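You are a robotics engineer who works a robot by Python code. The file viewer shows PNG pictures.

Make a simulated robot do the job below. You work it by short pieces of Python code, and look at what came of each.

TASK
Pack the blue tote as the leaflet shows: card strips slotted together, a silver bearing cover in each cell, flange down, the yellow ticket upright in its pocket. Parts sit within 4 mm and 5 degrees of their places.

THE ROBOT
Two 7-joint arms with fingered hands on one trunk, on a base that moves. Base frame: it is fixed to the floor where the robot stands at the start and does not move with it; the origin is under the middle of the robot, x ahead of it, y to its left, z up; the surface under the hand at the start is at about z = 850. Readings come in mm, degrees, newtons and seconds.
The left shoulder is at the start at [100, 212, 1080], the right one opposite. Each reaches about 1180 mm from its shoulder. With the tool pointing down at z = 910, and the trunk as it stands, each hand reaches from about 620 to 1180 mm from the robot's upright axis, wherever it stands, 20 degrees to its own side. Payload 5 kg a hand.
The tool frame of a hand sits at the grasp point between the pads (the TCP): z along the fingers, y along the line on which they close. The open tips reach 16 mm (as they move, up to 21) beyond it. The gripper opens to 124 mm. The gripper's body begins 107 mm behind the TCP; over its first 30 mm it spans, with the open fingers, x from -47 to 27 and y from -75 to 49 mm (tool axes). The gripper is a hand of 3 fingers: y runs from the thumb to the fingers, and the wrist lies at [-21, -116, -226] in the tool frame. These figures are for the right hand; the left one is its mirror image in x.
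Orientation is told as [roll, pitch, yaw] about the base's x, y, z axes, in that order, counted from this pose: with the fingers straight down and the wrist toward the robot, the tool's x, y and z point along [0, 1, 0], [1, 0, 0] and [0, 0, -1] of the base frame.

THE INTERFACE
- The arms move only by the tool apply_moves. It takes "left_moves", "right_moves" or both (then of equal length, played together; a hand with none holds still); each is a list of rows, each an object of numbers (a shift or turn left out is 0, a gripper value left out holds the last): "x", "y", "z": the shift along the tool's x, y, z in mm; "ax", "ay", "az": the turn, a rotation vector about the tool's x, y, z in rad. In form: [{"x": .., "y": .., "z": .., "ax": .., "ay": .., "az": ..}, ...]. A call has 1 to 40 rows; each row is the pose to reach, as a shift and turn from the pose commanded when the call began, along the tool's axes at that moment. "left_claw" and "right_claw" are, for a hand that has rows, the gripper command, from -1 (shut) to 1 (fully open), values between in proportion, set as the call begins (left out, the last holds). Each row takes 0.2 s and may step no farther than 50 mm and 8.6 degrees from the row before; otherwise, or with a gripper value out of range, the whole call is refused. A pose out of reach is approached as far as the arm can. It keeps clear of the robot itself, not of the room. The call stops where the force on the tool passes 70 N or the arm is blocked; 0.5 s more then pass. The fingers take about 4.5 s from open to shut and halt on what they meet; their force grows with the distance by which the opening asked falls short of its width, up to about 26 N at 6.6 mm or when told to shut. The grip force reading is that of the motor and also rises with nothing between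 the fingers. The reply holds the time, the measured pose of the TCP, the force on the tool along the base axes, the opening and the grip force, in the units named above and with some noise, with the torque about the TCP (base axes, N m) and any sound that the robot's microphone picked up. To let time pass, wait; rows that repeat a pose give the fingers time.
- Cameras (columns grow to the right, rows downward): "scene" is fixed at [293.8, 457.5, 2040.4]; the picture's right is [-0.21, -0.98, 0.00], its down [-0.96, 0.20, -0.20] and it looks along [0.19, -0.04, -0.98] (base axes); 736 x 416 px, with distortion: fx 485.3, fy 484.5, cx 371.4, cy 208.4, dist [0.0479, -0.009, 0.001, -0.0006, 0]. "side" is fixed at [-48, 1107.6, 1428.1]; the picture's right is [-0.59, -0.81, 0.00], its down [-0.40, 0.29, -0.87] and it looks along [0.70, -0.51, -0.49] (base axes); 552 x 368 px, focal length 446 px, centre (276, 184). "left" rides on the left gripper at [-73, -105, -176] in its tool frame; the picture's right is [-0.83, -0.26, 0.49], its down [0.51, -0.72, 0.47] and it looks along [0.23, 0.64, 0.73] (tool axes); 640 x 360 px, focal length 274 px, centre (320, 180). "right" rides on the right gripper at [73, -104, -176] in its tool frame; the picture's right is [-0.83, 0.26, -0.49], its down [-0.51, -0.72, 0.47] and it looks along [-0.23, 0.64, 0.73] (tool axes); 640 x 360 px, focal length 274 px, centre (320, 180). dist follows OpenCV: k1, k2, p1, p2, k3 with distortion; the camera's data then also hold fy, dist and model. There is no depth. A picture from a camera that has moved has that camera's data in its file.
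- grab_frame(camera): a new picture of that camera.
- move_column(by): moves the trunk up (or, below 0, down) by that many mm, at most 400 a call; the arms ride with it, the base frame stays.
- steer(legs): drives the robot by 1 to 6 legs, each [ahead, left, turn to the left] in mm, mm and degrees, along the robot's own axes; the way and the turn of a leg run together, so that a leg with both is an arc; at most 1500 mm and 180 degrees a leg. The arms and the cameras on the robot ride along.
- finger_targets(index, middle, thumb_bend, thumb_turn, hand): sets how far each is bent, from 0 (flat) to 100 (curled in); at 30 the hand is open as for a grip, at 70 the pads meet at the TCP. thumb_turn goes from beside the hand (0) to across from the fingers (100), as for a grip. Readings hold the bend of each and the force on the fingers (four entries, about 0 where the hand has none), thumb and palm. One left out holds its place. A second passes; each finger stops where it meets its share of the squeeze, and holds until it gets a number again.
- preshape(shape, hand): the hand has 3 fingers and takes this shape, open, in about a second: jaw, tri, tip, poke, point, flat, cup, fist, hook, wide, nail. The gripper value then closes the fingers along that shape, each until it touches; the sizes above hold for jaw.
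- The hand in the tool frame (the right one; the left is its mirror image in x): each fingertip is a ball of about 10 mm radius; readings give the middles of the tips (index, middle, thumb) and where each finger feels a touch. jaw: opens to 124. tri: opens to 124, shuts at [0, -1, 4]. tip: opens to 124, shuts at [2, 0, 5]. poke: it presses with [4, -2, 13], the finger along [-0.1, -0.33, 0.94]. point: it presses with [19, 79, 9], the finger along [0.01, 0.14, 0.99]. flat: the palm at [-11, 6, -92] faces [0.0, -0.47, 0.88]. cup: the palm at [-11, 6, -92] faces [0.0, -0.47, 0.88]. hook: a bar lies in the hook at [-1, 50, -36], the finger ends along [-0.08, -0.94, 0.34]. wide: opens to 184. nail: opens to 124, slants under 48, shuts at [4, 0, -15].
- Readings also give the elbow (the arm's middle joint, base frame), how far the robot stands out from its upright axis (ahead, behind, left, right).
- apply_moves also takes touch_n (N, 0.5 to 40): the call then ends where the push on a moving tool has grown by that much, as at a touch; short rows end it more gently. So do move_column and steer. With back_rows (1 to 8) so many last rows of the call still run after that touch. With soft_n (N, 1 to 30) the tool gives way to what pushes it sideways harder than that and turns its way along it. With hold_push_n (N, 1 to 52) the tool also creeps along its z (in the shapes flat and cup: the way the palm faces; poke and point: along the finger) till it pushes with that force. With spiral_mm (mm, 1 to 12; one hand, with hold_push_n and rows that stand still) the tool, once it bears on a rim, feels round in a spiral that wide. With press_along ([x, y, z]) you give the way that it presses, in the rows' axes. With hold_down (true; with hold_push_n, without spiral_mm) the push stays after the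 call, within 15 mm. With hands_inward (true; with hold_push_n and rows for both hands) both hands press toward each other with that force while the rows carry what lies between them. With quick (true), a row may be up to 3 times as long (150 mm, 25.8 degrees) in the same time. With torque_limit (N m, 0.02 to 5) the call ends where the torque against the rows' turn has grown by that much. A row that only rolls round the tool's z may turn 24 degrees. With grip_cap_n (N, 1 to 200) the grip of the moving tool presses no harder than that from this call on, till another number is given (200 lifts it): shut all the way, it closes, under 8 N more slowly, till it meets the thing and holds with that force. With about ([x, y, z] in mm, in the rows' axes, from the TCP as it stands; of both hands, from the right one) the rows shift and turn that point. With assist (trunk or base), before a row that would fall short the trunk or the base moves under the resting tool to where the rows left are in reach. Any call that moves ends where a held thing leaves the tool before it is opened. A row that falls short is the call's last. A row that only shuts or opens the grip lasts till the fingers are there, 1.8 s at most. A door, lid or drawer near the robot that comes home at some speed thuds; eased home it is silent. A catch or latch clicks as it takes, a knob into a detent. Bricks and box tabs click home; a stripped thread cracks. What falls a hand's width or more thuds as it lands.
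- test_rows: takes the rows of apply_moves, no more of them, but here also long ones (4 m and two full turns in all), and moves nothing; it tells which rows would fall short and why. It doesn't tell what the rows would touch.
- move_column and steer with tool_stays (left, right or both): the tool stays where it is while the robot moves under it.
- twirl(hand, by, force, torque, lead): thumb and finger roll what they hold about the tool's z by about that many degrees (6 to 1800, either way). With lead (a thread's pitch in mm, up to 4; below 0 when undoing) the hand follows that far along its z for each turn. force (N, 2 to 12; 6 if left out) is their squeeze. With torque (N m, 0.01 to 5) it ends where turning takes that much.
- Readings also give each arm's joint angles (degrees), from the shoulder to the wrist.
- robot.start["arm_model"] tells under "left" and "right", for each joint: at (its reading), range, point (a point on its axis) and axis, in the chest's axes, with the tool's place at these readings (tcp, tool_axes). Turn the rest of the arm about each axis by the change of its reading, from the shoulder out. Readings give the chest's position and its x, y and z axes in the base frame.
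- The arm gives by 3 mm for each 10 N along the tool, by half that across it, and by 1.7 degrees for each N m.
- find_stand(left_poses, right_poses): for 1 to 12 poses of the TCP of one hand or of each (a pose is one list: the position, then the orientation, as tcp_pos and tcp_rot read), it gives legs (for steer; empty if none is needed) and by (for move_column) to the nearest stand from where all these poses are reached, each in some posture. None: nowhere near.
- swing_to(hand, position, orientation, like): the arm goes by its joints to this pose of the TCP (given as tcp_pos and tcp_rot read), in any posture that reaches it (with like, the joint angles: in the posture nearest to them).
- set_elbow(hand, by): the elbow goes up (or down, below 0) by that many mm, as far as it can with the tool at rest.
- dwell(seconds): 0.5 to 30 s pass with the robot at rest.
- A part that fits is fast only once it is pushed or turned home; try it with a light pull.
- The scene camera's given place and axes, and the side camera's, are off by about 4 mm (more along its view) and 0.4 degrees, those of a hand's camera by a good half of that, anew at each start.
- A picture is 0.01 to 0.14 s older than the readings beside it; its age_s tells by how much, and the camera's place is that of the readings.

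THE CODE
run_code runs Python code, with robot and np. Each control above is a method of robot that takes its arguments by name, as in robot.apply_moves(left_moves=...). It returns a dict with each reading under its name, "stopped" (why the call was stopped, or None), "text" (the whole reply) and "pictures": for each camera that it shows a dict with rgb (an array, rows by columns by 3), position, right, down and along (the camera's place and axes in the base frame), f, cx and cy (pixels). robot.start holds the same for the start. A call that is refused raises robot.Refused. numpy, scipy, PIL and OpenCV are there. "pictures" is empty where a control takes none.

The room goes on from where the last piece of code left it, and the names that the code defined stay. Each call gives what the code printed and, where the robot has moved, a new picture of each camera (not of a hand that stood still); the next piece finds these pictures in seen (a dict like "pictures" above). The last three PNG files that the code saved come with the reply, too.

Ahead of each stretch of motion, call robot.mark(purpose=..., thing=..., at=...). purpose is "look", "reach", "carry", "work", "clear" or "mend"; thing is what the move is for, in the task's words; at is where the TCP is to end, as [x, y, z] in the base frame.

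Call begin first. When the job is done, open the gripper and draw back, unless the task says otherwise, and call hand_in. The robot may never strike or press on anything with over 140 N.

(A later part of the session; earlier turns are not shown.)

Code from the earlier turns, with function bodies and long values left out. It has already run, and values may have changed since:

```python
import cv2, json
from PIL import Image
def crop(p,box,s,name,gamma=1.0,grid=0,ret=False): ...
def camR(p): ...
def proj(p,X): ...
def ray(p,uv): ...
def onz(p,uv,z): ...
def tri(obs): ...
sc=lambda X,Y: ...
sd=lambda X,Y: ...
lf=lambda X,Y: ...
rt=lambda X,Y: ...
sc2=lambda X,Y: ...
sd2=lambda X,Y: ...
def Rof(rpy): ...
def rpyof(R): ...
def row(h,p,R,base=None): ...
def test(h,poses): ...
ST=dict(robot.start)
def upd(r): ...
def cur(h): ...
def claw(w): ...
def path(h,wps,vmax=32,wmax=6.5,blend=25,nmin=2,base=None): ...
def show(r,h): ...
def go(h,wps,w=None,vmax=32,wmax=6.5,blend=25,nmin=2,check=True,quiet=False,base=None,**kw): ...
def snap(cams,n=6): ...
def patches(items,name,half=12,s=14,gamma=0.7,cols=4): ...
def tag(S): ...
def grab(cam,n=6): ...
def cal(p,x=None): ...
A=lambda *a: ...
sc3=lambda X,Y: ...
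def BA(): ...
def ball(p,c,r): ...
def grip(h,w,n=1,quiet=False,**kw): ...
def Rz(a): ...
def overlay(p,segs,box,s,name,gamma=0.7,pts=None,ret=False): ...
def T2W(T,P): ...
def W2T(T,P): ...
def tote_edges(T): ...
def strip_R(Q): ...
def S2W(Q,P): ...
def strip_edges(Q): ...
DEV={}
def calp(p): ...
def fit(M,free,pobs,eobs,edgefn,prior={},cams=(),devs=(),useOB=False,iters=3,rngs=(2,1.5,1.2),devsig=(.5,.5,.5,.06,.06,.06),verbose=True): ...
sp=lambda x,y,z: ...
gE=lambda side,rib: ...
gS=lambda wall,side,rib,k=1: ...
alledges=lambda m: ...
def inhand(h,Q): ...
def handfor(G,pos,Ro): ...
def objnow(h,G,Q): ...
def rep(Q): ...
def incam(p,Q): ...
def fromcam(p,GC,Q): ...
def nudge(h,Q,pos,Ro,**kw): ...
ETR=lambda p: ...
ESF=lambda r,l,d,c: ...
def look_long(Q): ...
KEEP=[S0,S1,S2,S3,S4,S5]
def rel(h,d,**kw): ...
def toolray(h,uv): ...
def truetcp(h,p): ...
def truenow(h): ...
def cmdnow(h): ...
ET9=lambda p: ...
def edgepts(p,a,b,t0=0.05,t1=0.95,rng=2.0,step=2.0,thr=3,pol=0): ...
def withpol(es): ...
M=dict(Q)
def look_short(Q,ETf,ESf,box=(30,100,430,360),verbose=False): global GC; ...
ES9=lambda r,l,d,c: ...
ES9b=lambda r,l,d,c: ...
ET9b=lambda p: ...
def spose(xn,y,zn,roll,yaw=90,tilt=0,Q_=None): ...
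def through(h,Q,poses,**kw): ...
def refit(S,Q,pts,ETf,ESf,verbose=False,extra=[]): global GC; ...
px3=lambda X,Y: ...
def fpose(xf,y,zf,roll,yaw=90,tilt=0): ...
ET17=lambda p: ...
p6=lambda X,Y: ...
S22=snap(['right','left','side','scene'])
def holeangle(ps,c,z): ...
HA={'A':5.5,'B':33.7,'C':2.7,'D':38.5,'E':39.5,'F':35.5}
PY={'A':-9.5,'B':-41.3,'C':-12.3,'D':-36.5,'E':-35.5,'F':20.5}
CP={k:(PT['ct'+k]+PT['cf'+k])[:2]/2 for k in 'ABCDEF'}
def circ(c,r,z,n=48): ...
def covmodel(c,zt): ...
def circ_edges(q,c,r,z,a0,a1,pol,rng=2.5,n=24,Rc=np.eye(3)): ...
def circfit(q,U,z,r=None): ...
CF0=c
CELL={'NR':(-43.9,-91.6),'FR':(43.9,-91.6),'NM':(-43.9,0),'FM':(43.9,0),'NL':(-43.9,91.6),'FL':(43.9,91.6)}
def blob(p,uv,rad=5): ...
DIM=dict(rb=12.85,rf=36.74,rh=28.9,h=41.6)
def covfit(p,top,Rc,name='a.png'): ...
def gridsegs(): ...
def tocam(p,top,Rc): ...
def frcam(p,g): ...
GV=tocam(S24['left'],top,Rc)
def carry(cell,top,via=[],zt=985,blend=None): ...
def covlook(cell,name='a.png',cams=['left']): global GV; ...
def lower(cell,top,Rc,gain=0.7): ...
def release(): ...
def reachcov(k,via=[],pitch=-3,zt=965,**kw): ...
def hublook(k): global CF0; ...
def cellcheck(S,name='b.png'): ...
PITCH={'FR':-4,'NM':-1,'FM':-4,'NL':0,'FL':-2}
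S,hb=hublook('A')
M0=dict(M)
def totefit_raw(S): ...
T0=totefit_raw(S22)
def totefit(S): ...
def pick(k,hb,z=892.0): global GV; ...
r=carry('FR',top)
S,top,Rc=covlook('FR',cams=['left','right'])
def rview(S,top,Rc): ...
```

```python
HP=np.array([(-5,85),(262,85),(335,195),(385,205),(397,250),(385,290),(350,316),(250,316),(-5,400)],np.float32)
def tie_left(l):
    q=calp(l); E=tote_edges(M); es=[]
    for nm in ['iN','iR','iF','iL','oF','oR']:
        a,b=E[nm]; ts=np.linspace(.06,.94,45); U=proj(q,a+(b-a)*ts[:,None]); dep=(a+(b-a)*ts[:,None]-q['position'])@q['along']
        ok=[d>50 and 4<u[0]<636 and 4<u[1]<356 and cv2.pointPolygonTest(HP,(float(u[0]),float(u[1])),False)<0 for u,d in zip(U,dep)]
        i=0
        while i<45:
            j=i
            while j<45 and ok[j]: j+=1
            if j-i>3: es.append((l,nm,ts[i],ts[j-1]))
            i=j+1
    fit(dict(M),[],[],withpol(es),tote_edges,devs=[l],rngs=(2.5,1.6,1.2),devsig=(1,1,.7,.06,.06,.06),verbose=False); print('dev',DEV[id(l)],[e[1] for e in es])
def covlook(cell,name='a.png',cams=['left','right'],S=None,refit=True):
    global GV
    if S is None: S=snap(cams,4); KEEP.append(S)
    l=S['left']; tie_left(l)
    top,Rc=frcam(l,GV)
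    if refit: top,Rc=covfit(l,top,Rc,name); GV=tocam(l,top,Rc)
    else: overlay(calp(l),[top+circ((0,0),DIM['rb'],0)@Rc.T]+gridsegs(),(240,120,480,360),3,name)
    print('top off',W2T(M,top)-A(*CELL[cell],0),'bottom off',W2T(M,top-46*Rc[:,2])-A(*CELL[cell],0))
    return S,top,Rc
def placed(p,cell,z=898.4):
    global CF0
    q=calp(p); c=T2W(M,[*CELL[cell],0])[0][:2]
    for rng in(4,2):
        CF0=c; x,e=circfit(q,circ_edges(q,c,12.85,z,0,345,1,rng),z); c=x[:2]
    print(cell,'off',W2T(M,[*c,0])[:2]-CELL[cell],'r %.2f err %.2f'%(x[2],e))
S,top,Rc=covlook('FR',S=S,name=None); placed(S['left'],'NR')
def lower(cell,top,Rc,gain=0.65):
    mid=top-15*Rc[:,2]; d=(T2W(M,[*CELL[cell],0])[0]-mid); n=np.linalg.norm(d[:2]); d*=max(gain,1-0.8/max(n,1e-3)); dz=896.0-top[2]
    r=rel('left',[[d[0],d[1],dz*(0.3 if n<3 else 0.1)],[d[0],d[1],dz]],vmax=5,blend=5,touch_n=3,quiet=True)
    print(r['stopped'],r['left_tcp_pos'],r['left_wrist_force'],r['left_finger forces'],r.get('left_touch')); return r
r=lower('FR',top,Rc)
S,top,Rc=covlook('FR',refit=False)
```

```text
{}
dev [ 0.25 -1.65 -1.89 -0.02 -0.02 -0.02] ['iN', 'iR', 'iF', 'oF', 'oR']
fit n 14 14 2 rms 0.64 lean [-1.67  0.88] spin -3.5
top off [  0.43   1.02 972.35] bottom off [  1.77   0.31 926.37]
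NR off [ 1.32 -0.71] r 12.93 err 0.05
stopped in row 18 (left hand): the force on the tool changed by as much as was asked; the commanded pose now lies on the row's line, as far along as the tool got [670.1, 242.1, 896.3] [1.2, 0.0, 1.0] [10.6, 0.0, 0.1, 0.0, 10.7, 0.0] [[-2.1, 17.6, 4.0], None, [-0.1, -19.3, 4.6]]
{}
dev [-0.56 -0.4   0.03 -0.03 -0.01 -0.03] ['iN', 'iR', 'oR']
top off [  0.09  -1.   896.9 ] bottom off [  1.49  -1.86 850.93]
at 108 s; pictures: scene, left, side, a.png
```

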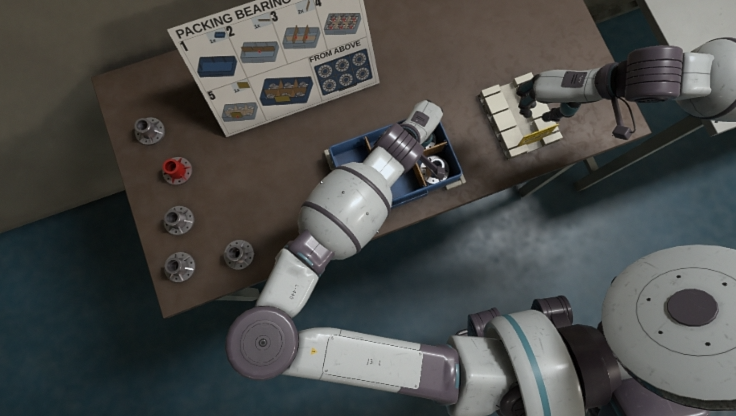

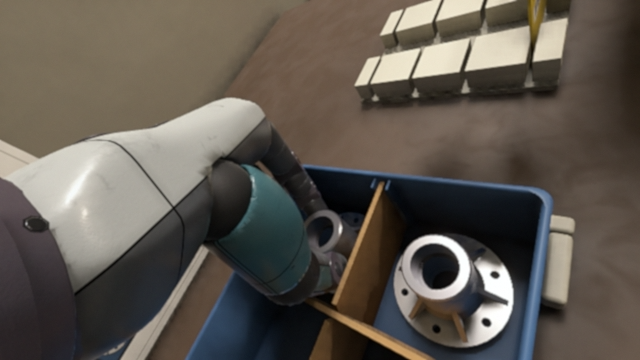

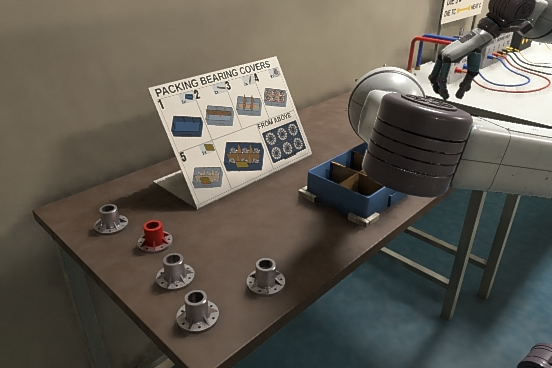

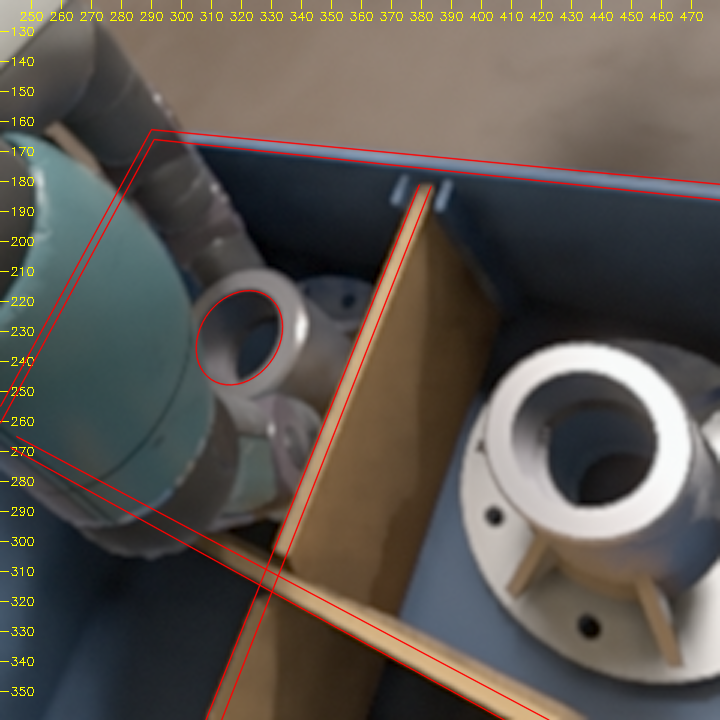

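```python
for k in 'CDEF': PY[k]-=1.5
def release():
    p=cur('left')[0]; robot.mark(purpose='clear',thing='silver bearing cover',at=[float(v) for v in p])
    r=grip('left',39.5,quiet=True); print('open',r['left_grip_width'],r['left_finger forces'],r['left_fingertips'],r['left_wrist_force'],r.get('left_touch'))
    t=[x for x in (r.get('left_touch') or []) if x and abs(x[1])<30]
    assert not t or max(r['left_finger forces'])<0.6
    return r
def reachcov(k,via=[],pitch=-3,zt=965,**kw):
    c=CP[k]; robot.mark(purpose='reach',thing='silver bearing cover',at=[float(c[0]),float(c[1]),892])
    b=cmdnow('left'); rp=rpyof(b[1])
    return go('left',[[b[0][0],b[0][1],zt+10,*rp]]+via+[[c[0],c[1],zt,0,pitch,PY[k]],[c[0],c[1],927,0,pitch,PY[k]]],blend=[38]+[60]*len(via)+[30],base=b,vmax=32,**kw)
r=release()
r=reachcov('C',pitch=PITCH['FM']); S,hb=hublook('C'); totefit(S); cellcheck(S)
for c_ in ['NR','FR']: placed(S['scene'],c_); placed(S['right'],c_)
```

```text
open 39.1 [0.1, 0.0, 0.1, 0.0, 0.0, 0.1] [[-1.0, 29.2, 4.3], [11.5, -3.8, -64.2], [-0.6, -30.6, 2.8]] [0.5, 0.0, -0.8] None
t 114.7 stopped: None
   tcp_pos [474.5, 744.6, 927.9]
   tcp_rot [0.0, -3.8, -13.8]
   wrist_force [0.3, -0.3, -0.7]
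   ft_torque [0.0, 0.0, -0.03]
   grip_width 39.9
   gripper_force 0.0
   finger forces [0.0, 0.1, 0.1, 0.1, 0.0, 0.0]
   fingertips [[-1.0, 29.2, 4.3], [13.0, -3.9, -56.7], [-0.5, -30.9, 2.3]]
   joint angles [3.8, 62.4, 68.7, 101.1, 89.9, -87.8, -25.6]
  * left joints allow a turn about the tool's z of [80.0, -110.0]
bore [473.79 743.59  13.01] 0.07705764184029551 was [474.08 743.58] in hand [-1.01 -0.55 34.85]
{'cx': '611.86+-0.24', 'cy': '325.02+-0.18', 'yaw': '9.25+-0.13'}
tote shift [-1.55  0.72 -0.06] [-0.05  0.1   0.1 ]
NR off [ 1.44 -1.06] r 12.56 err 0.12
NR off [ 1.29 -0.28] r 13.35 err 0.08
FR off [ 0.14 -0.27] r 12.65 err 0.14
FR off [0.59 0.45] r 13.30 err 0.09
at 115 s; pictures: scene, left, side, a.png, b.png
```

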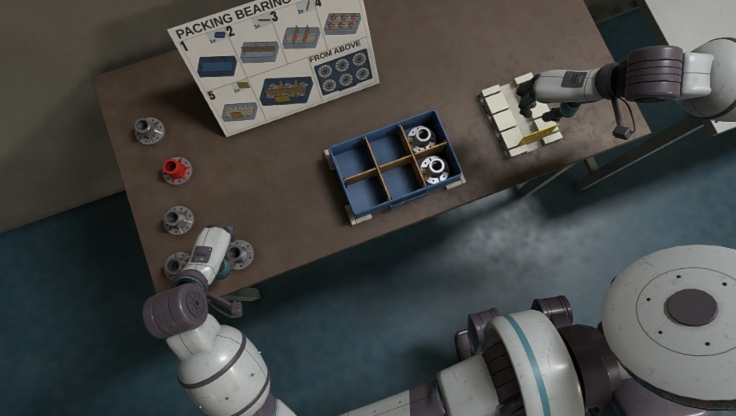

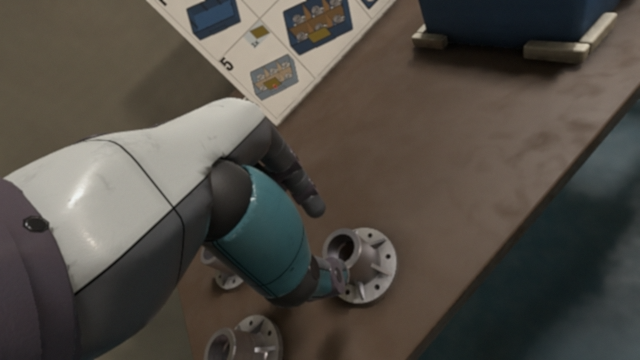

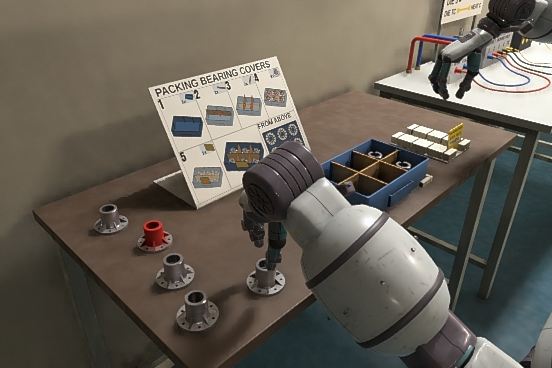

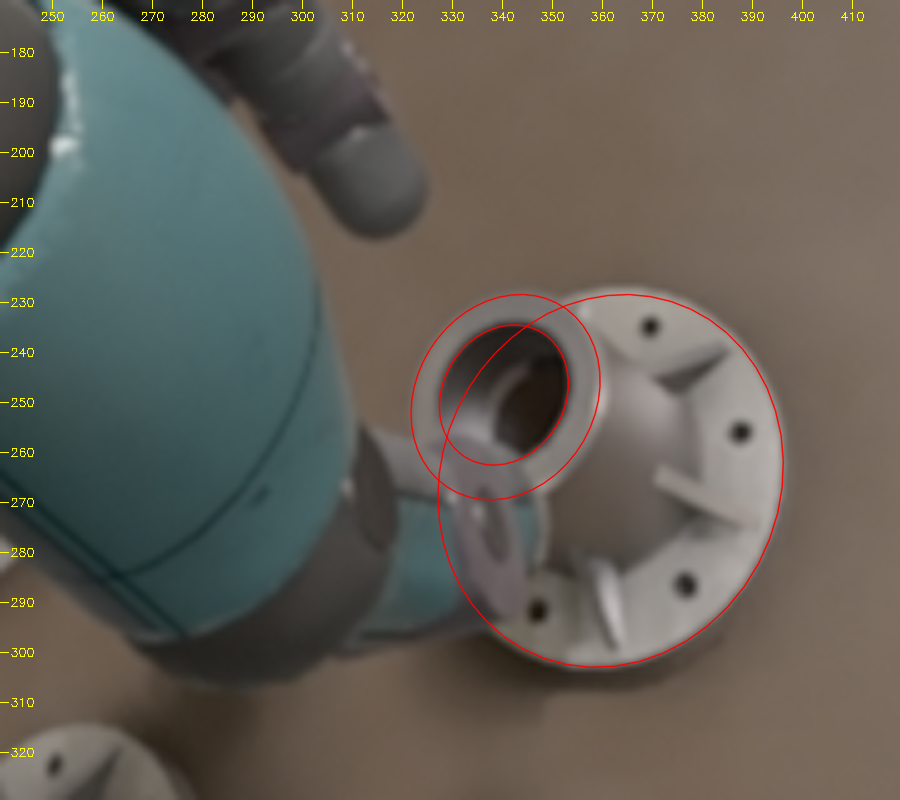

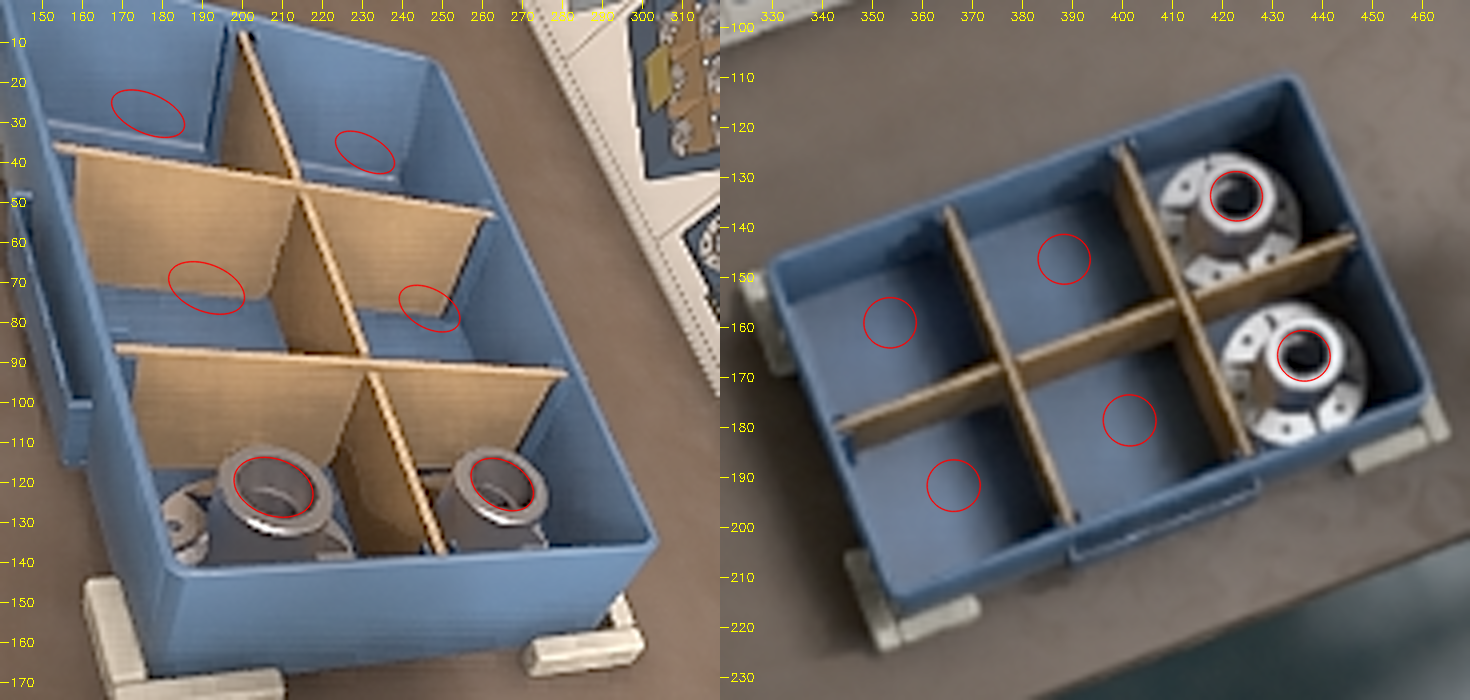

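```python
def place(cell,top,**kw):
    r=carry(cell,top,**kw)
    S,top,Rc=covlook(cell,name='b.png'); rview(S,top,Rc)
    o=W2T(M,top-46*Rc[:,2])[:2]-CELL[cell]
    assert r['stopped'] is None and np.linalg.norm(o)<6 and Rc[2,2]>np.cos(np.radians(4))
    r=lower(cell,top,Rc)
    return covlook(cell,refit=False)
top,Rc=pick('C',hb)
S,top,Rc=place('FM',top)
```

```text
at [474.09 743.09 890.61] hub in hand [ 0.41 -0.41 -4.99]
grip 30.3 [10.5, 0.1, 0.0, 0.1, 10.3, 0.0] [[-1.7, 23.7, 5.7], [13.1, -4.6, -61.4], [0.1, -28.5, 2.8]] [[-3.3, 16.6, 4.3], None, [1.4, -20.2, 4.2]]
fit n 14 14 2 rms 0.59 lean [-1.2  -0.45] spin 20.5
Traceback (most recent call last):
  File "code58", line 9, in <module>
    top,Rc=pick('C',hb)
           ~~~~^^^^^^^^
  File "code55", line 20, in pick
    assert 32<r['left_grip_width']<37 and r['left_finger forces'][0]>6
           ^^^^^^^^^^^^^^^^^^^^^^^^^^^^^^^^^^^^^^^^^^^^^^^^^^^^^^^^^^^
AssertionError
at 118 s; pictures: scene, left, side
```

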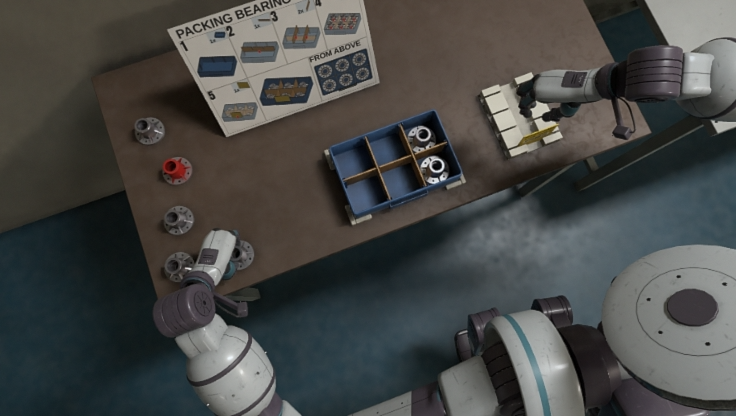

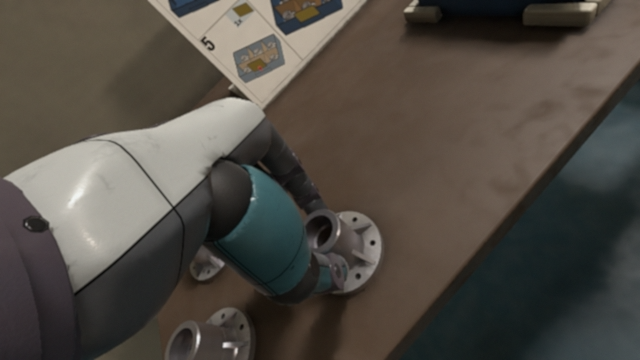

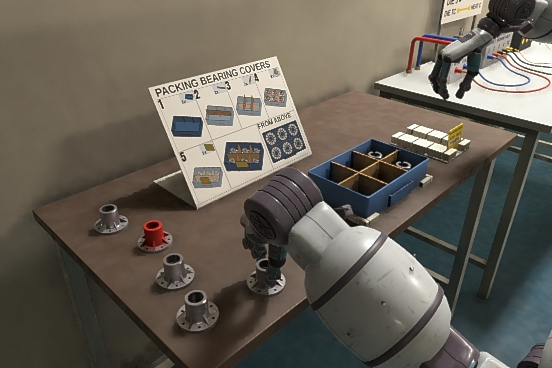

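```python
def pick(k,hb,z=892.0):
    global GV
    pp,RR=truenow('left'); Ry=Rof([0,0,rpyof(RR)[2]]); d=A(hb[0],hb[1],z)-Ry@A(-0.8,-1.2,0)-pp; d[:2]*=0.7
    r=rel('left',[[d[0],d[1],d[2]*0.4],d],w=54,vmax=9,blend=5,quiet=True)
    pp,RR=truenow('left'); print('at',pp,'hub in hand',Ry.T@(A(hb[0],hb[1],895.6)-pp))
    r=grip('left',0,1,quiet=True); print('grip',r['left_grip_width'],r['left_finger forces'],r['left_fingertips'],r.get('left_touch'))
    l=grab('left',3); KEEP.append(l)
    top,Rc=covfit(l,A(hb[0],hb[1],895.6),Rz(HA[k]),None); GV=tocam(l,top,Rc)
    assert 28<r['left_grip_width']<38 and r['left_finger forces'][0]>6
    return top,Rc
top,Rc=frcam(KEEP[-1],GV)
S,top,Rc=place('FM',top)
```

```text
t 122.8 stopped: None
   tcp_pos [658.5, 333.6, 965.6]
   tcp_rot [0.0, -3.8, -37.3]
   wrist_force [0.0, -0.3, -1.3]
   ft_torque [0.01, -0.02, 0.01]
   grip_width 29.7
   gripper_force 12.2
   finger forces [10.1, 0.0, 0.1, 0.1, 10.1, 0.1]
   fingertips [[-1.7, 23.7, 5.7], [12.7, -1.6, -70.3], [-1.0, -27.8, 4.0]]
   joint angles [-3.4, 101.6, 49.1, 119.7, 101.2, -52.0, 1.1]
  * left_touch [[-2.8, 16.9, 5.5], None, [-0.5, -19.5, 4.2]]
  * left joints allow a turn about the tool's z of [180.0, -170.0]
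{}
dev [ 0.55 -0.55 -0.85 -0.   -0.01  0.01] ['iN', 'iR', 'iF', 'iF', 'oF', 'oF', 'oR']
fit n 14 14 2 rms 0.68 lean [-1.16  0.  ] spin -2.8
top off [  1.21   0.92 971.95] bottom off [  2.14   0.92 925.96]
stopped in row 18 (left hand): the force on the tool changed by as much as was asked; the commanded pose now lies on the row's line, as far along as the tool got [656.6, 333.1, 891.9] [0.1, 0.7, 0.5] [10.8, 0.0, 0.0, 0.0, 11.0, 0.0] [[-3.1, 18.0, 5.1], None, [-1.1, -20.3, 3.8]]
{}
dev [ 0.17 -0.07 -0.23 -0.02 -0.04 -0.03] ['iN', 'iR', 'iF', 'oF', 'oR']
top off [ -0.35  -0.41 898.18] bottom off [  0.59  -0.54 852.18]
at 127 s; pictures: scene, left, side, b.png, c.png, a.png
```

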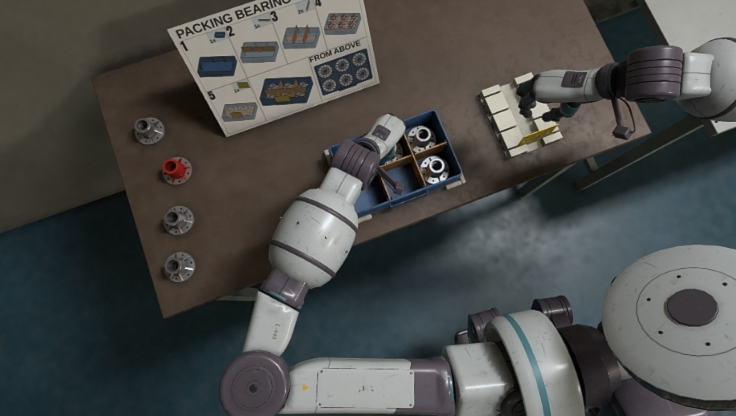

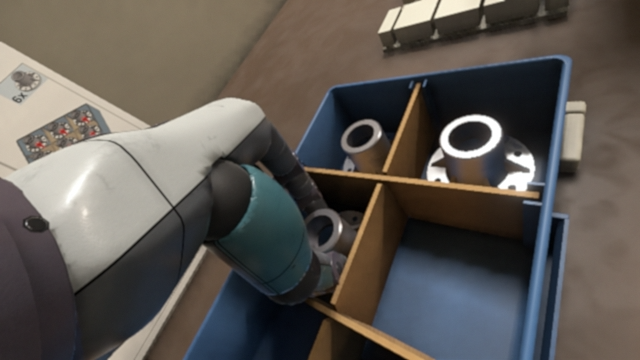

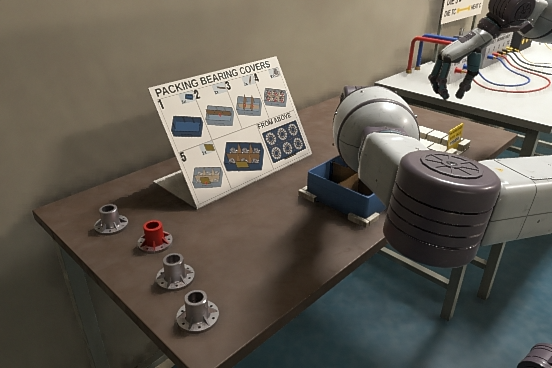

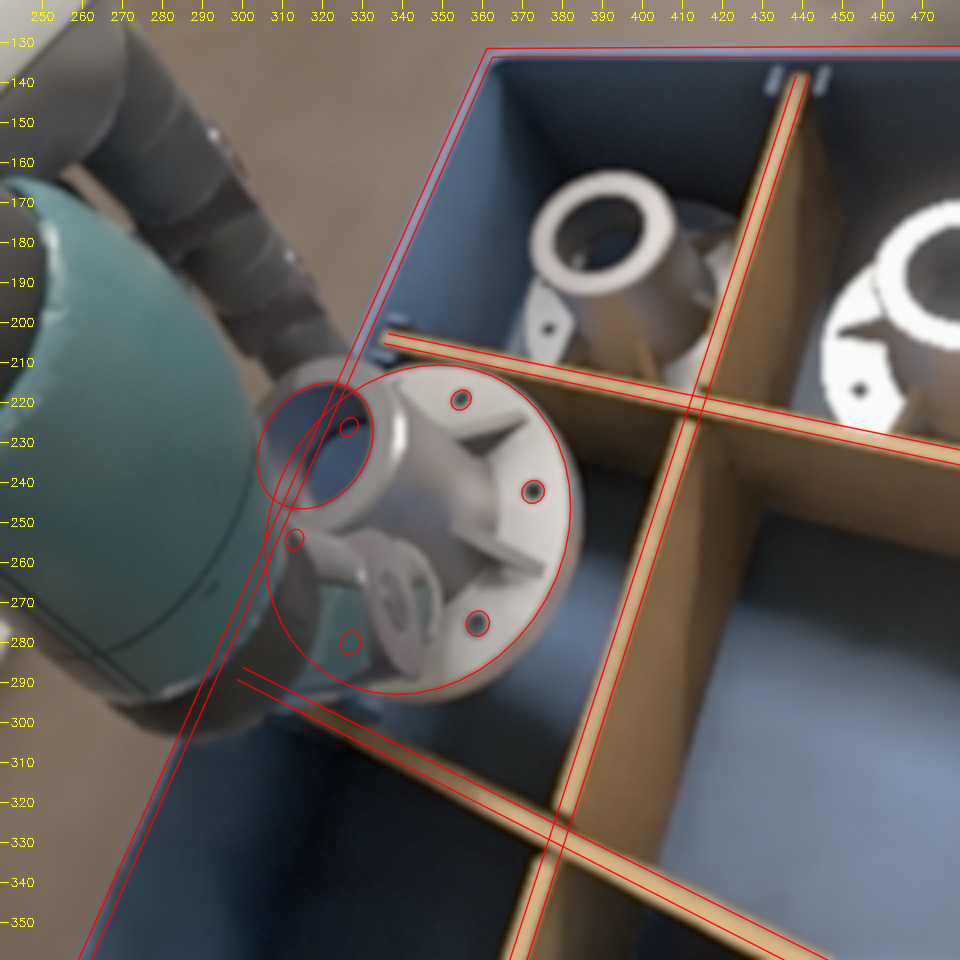

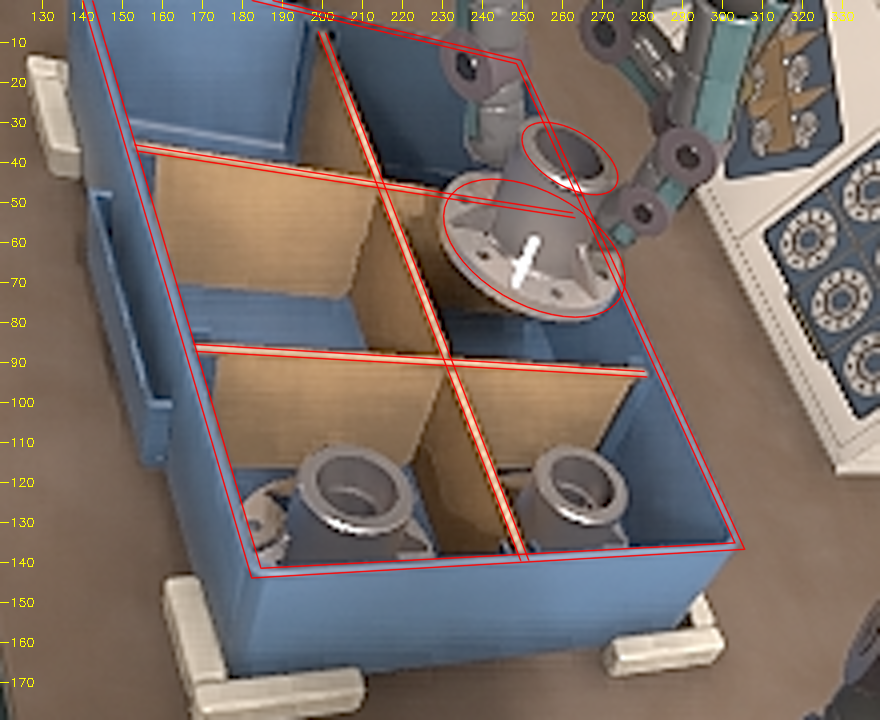

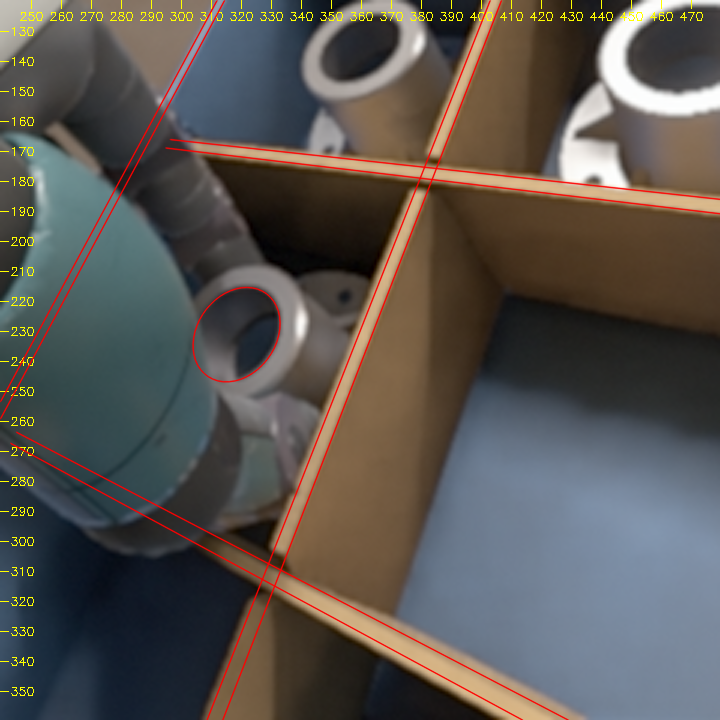

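```python
r=release()
def reach2(k,cell,**kw):
    try: return reachcov(k,pitch=PITCH[cell],**kw)
    except RuntimeError:
        PY[k]+=60; return reachcov(k,pitch=PITCH[cell],**kw)
for k in 'DEF': PY[k]-=1.5
r=reach2('D','NM'); S,hb=hublook('D'); totefit(S); cellcheck(S)
for c_ in ['NR','FR','FM']: placed(S['scene'],c_); placed(S['right'],c_)
```

```text
open 37.9 [0.0, 0.1, 0.0, 0.0, 0.0, 0.0] [[-0.8, 30.1, 6.3], [13.2, -4.0, -64.0], [-0.8, -32.2, 3.9]] [-0.5, -0.2, 0.1] None
t 133.7 stopped: None
   tcp_pos [474.7, 887.8, 925.7]
   tcp_rot [-0.2, -1.1, -39.6]
   wrist_force [0.2, 1.1, -0.5]
   ft_torque [0.0, -0.01, 0.03]
   grip_width 38.0
   gripper_force 0.1
   finger forces [0.0, 0.0, 0.0, 0.1, 0.1, 0.0]
   fingertips [[-0.8, 30.1, 6.3], [12.9, -4.8, -56.7], [-0.5, -31.4, 3.8]]
   joint angles [5.9, 79.9, 58.1, 61.7, 106.3, -98.1, -69.5]
  * left joints allow a turn about the tool's z of [80.0, -160.0]
code49:15: RuntimeWarning: Mean of empty slice.
  c=X.mean(0); s=least_squares(f,np.r_[CF0,15],loss='soft_l1',f_scale=0.3); return s.x,np.median(np.abs(s.fun))
numpy/_core/_methods.py:144: RuntimeWarning: invalid value encountered in scalar divide
  ret = ret.dtype.type(ret / rcount)
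Traceback (most recent call last):
  File "code60", line 8, in <module>
    r=reach2('D','NM'); S,hb=hublook('D'); totefit(S); cellcheck(S)
                             ~~~~~~~^^^^^
  File "code53", line 14, in hublook
    CF0=c; x,e=circfit(q,circ_edges(q,c,12.85,895.6,yw-150,yw+130,1,rng),895.6); c=x[:2]
               ~~~~~~~^^^^^^^^^^^^^^^^^^^^^^^^^^^^^^^^^^^^^^^^^^^^^^^^^^^^^^^^^
  File "code49", line 15, in circfit
    c=X.mean(0); s=least_squares(f,np.r_[CF0,15],loss='soft_l1',f_scale=0.3); return s.x,np.median(np.abs(s.fun))
                   ~~~~~~~~~~~~~^^^^^^^^^^^^^^^^^^^^^^^^^^^^^^^^^^^^^^^^^^^^
  File "code49", line 14, in <lambda>
    f=lambda x:np.linalg.norm(X-x[:2],axis=1)-(x[2] if r is None else r)
                              ~^~~~~~
ValueError: operands could not be broadcast together with shapes (0,) (2,)
at 134 s; pictures: scene, left, side
```

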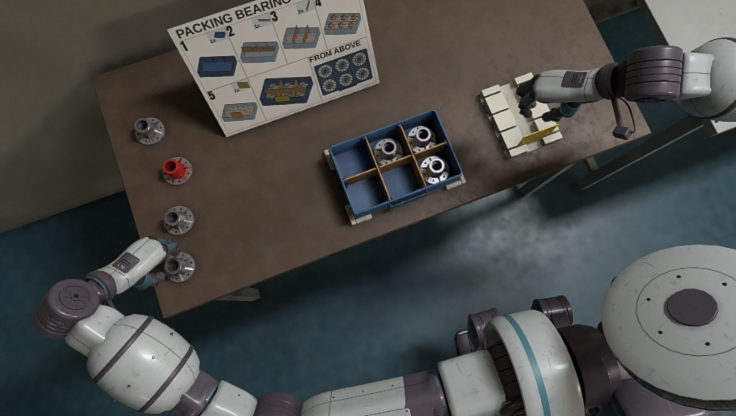

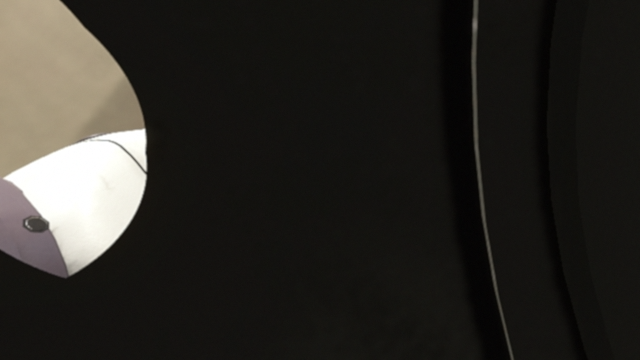

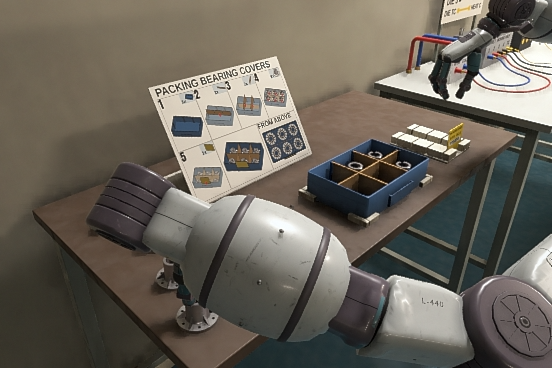

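```python
S=KEEP[-1]; totefit(S)
for c_ in ['NR','FR','FM']: placed(S['scene'],c_); placed(S['right'],c_)
k='D'; hb=CP[k]+A(-0.4,0)
pp,RR=truenow('left'); Ry=Rof([0,0,rpyof(RR)[2]]); d=A(hb[0],hb[1],892)-Ry@A(-0.8,-1.2,0)-pp; d[:2]*=0.7; print(d)
r=rel('left',[[d[0],d[1],d[2]*0.4],d],w=54,vmax=9,blend=5,quiet=True)
pp,RR=truenow('left'); print('at',pp,'hub in hand',Ry.T@(A(hb[0],hb[1],895.6)-pp))
r=grip('left',0,1,quiet=True); print('grip',r['left_grip_width'],r['left_finger forces'],r['left_fingertips'],r.get('left_touch'))
assert 28<r['left_grip_width']<38 and r['left_finger forces'][0]>6
l=grab('left',1); KEEP.append(l); pp,RR=truetcp('left',l)
o=Ry.T@(A(hb[0],hb[1],895.6)-pp); o[1]=-1.2; top=pp+Ry@o
GV=tocam(l,top,Rz(HA[k]))
S,top,Rc=place('NM',top)
```

```text
{'cx': '611.77+-0.24', 'cy': '325.01+-0.18', 'yaw': '9.25+-0.13'}
tote shift [-1.65  0.71 -0.06] [-0.05  0.2  -0.  ]
NR off [ 1.53 -1.06] r 12.55 err 0.12
NR off [ 1.25 -0.24] r 13.30 err 0.09
FR off [ 0.22 -0.31] r 12.65 err 0.18
FR off [0.49 0.4 ] r 13.31 err 0.09
FM off [-0.72 -0.23] r 12.69 err 0.11
FM off [-0.45  0.37] r 13.42 err 0.15
[  0.16  -0.88 -34.91]
at [474.86 886.16 892.81] hub in hand [-0.24 -1.3  -2.79]
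grip 29.7 [10.4, 0.0, 0.0, 0.0, 10.5, 0.1] [[-2.2, 23.2, 4.8], [13.3, -5.0, -63.7], [-0.4, -27.7, 3.3]] [[-1.7, 16.3, 4.5], None, [0.7, -19.2, 4.0]]
t 142.9 stopped: None
   tcp_pos [569.6, 320.1, 968.0]
   tcp_rot [0.2, -1.2, -37.3]
   wrist_force [-0.5, -0.4, -1.1]
   ft_torque [-0.04, -0.01, -0.04]
   grip_width 28.8
   gripper_force 12.0
   finger forces [11.3, 0.0, 0.0, 0.0, 11.4, 0.0]
   fingertips [[-2.2, 23.2, 4.8], [12.5, -2.5, -70.2], [-0.7, -28.2, 4.2]]
   joint angles [3.5, 93.5, 48.9, 131.0, 97.4, -62.0, 8.0]
  * left_touch [[-1.9, 14.8, 4.6], None, [-0.9, -20.9, 3.5]]
  * left joints allow a turn about the tool's z of [190.0, -150.0]
{}
dev [-1.08 -0.08  0.19 -0.01  0.01 -0.02] ['iN', 'iN', 'iR', 'iL', 'oR']
fit n 14 14 2 rms 0.50 lean [-1.46  0.49] spin 1.3
top off [ -0.13   1.22 970.53] bottom off [  1.04   0.82 924.54]
stopped in row 18 (left hand): the force on the tool changed by as much as was asked; the commanded pose now lies on the row's line, as far along as the tool got [569.1, 319.0, 894.5] [0.9, 0.0, 0.4] [11.4, 0.0, 0.0, 0.0, 11.1, 0.1] [[-2.9, 15.9, 5.4], None, [-0.6, -20.0, 3.3]]
{}
dev [-0.72 -0.11  0.08  0.01  0.01  0.04] ['iN', 'iN', 'iR', 'oR']
top off [ -1.08  -0.09 897.93] bottom off [  0.2   -0.52 851.95]
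at 147 s; pictures: scene, left, side, b.png, c.png, a.png
```

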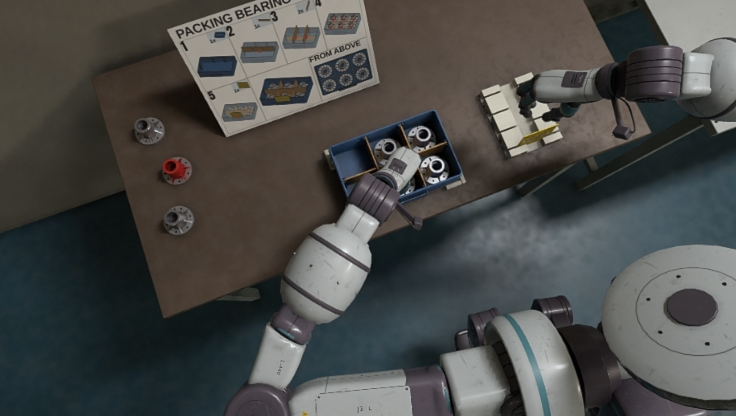

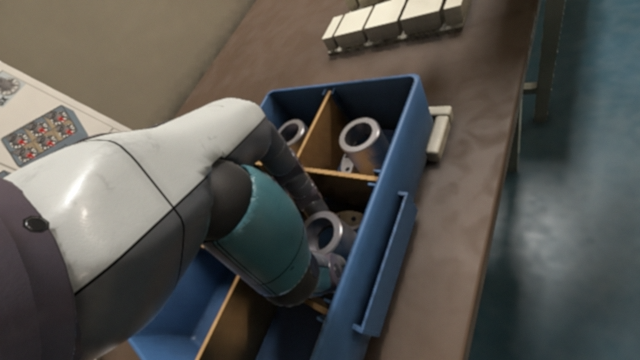

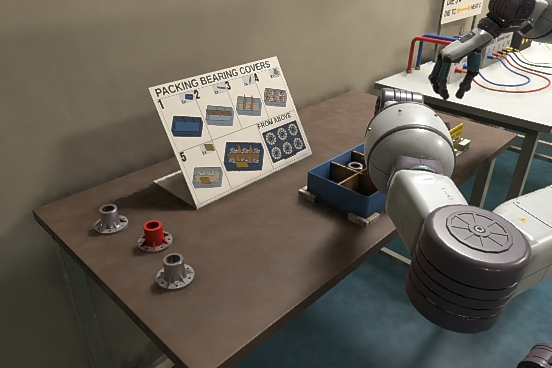

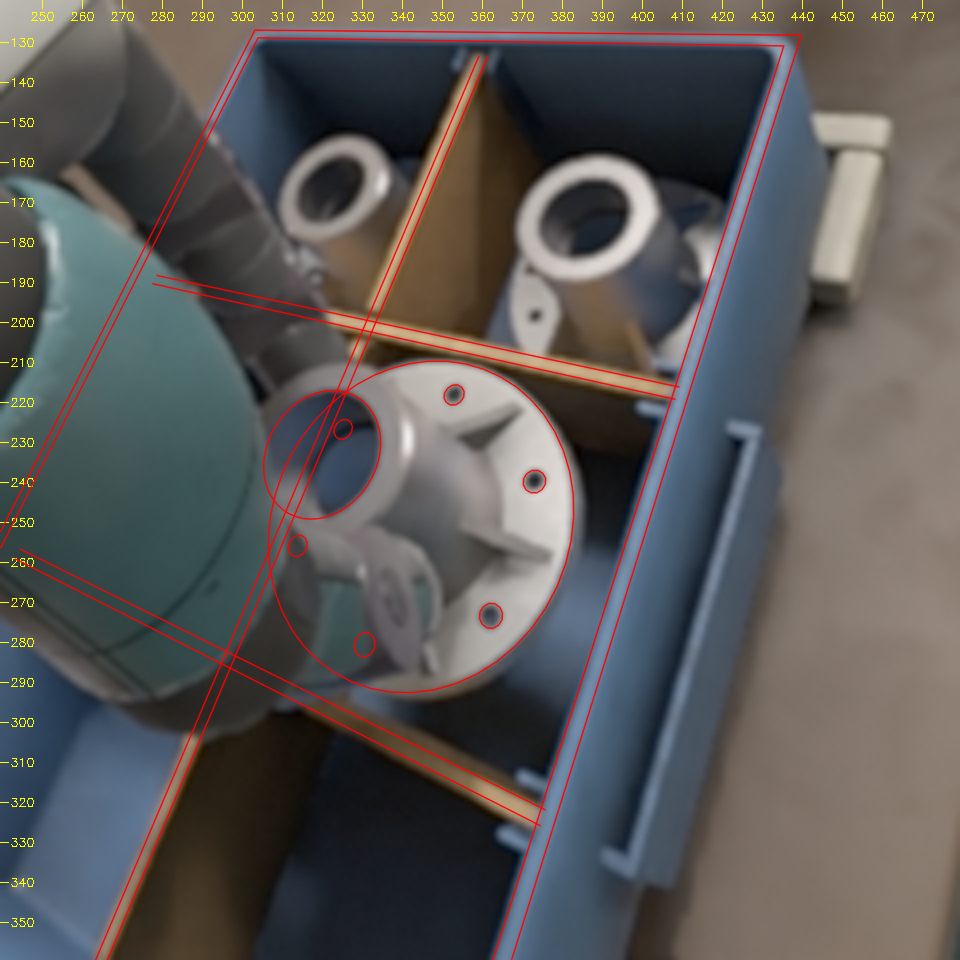

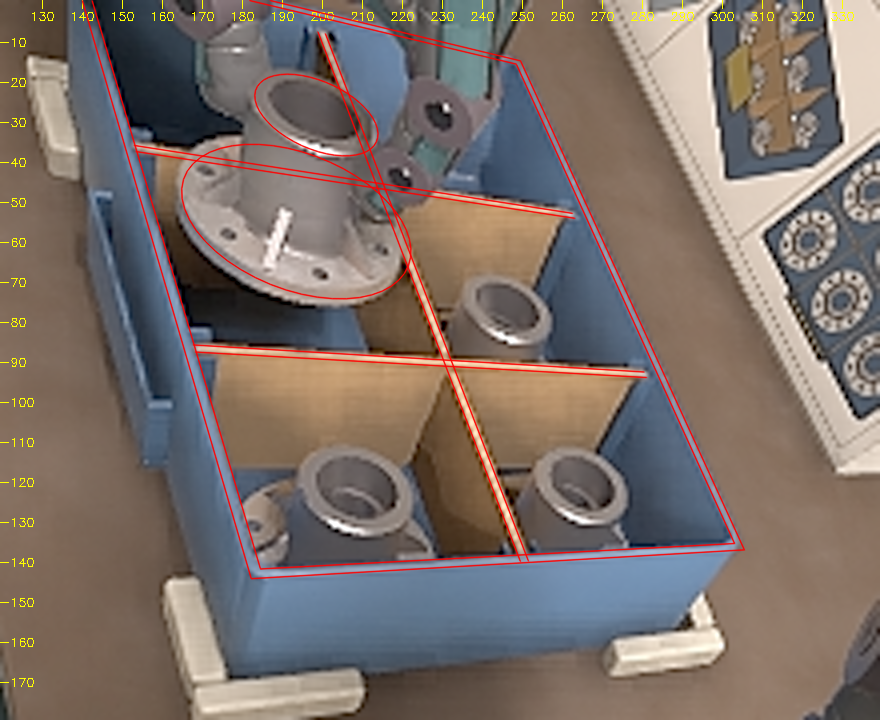

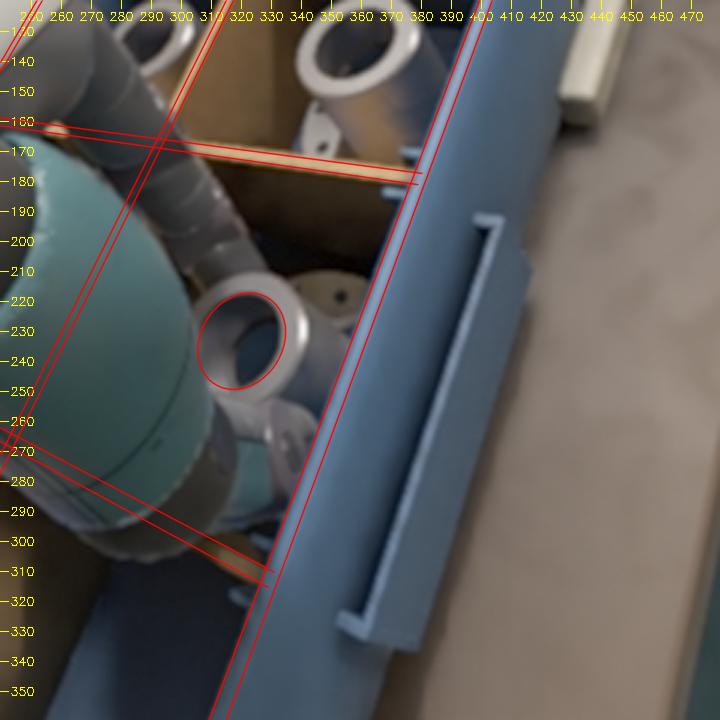

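```python
SPK=[KEEP[-2],KEEP[-1]]; MPK=dict(M)
def release():
    p=cur('left')[0]; robot.mark(purpose='clear',thing='silver bearing cover',at=[float(v) for v in p])
    r=grip('left',ST['left_grip_width']+7.3,quiet=True); print('open',r['left_grip_width'],r['left_finger forces'],r['left_fingertips'],r['left_wrist_force'],r.get('left_touch'))
    t=[x for x in (r.get('left_touch') or []) if x and abs(x[1])<30]
    assert not t or max(r['left_finger forces'])<0.6
    return r
r=release()
PY['E']=22.5
r=reachcov('E',pitch=PITCH['NL']); S,hb=hublook('E'); totefit(S); cellcheck(S)
for c_ in ['NR','FR','FM','NM']: placed(S['scene'],c_); placed(S['right'],c_)
```

```text
open 36.0 [0.1, 0.0, 0.0, 0.0, 2.8, 0.1] [[-1.8, 26.2, 4.6], [12.5, -2.5, -70.2], [-0.1, -30.0, 2.5]] [1.1, -0.8, -0.1] [None, None, [1.5, -53.2, -21.2]]
t 153.6 stopped: None
   tcp_pos [589.3, 875.8, 924.8]
   tcp_rot [-0.1, 0.2, 22.6]
   wrist_force [0.8, -0.5, 0.1]
   ft_torque [-0.01, 0.02, 0.01]
   grip_width 37.2
   gripper_force 0.1
   finger forces [0.0, 0.1, 0.0, 0.0, 0.0, 0.0]
   fingertips [[-1.7, 28.8, 5.3], [12.1, -4.3, -56.2], [-0.1, -30.0, 2.5]]
   joint angles [5.5, 79.0, 53.4, 81.5, 74.3, -73.0, 4.2]
  * left joints allow a turn about the tool's z of [100.0, -170.0]
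bore [586.5  873.72  13.07] 0.039483448752303474 was [588.3  874.32] in hand [-0.8  -1.56 30.57]
{'cx': '611.89+-0.24', 'cy': '325.00+-0.18', 'yaw': '9.25+-0.13'}
tote shift [-1.53  0.69 -0.06] [-0.15 -0.    0.1 ]
NR off [ 1.43 -1.03] r 12.56 err 0.12
NR off [ 1.19 -0.3 ] r 13.35 err 0.12
FR off [ 0.1  -0.26] r 12.65 err 0.13
FR off [0.54 0.41] r 13.32 err 0.10
FM off [-0.84 -0.18] r 12.69 err 0.11
FM off [-0.45  0.56] r 13.46 err 0.16
NM off [-1.43  0.71] r 12.59 err 0.12
NM off [-1.28  1.55] r 13.55 err 0.30
at 154 s; pictures: scene, left, side, a.png, b.png
```

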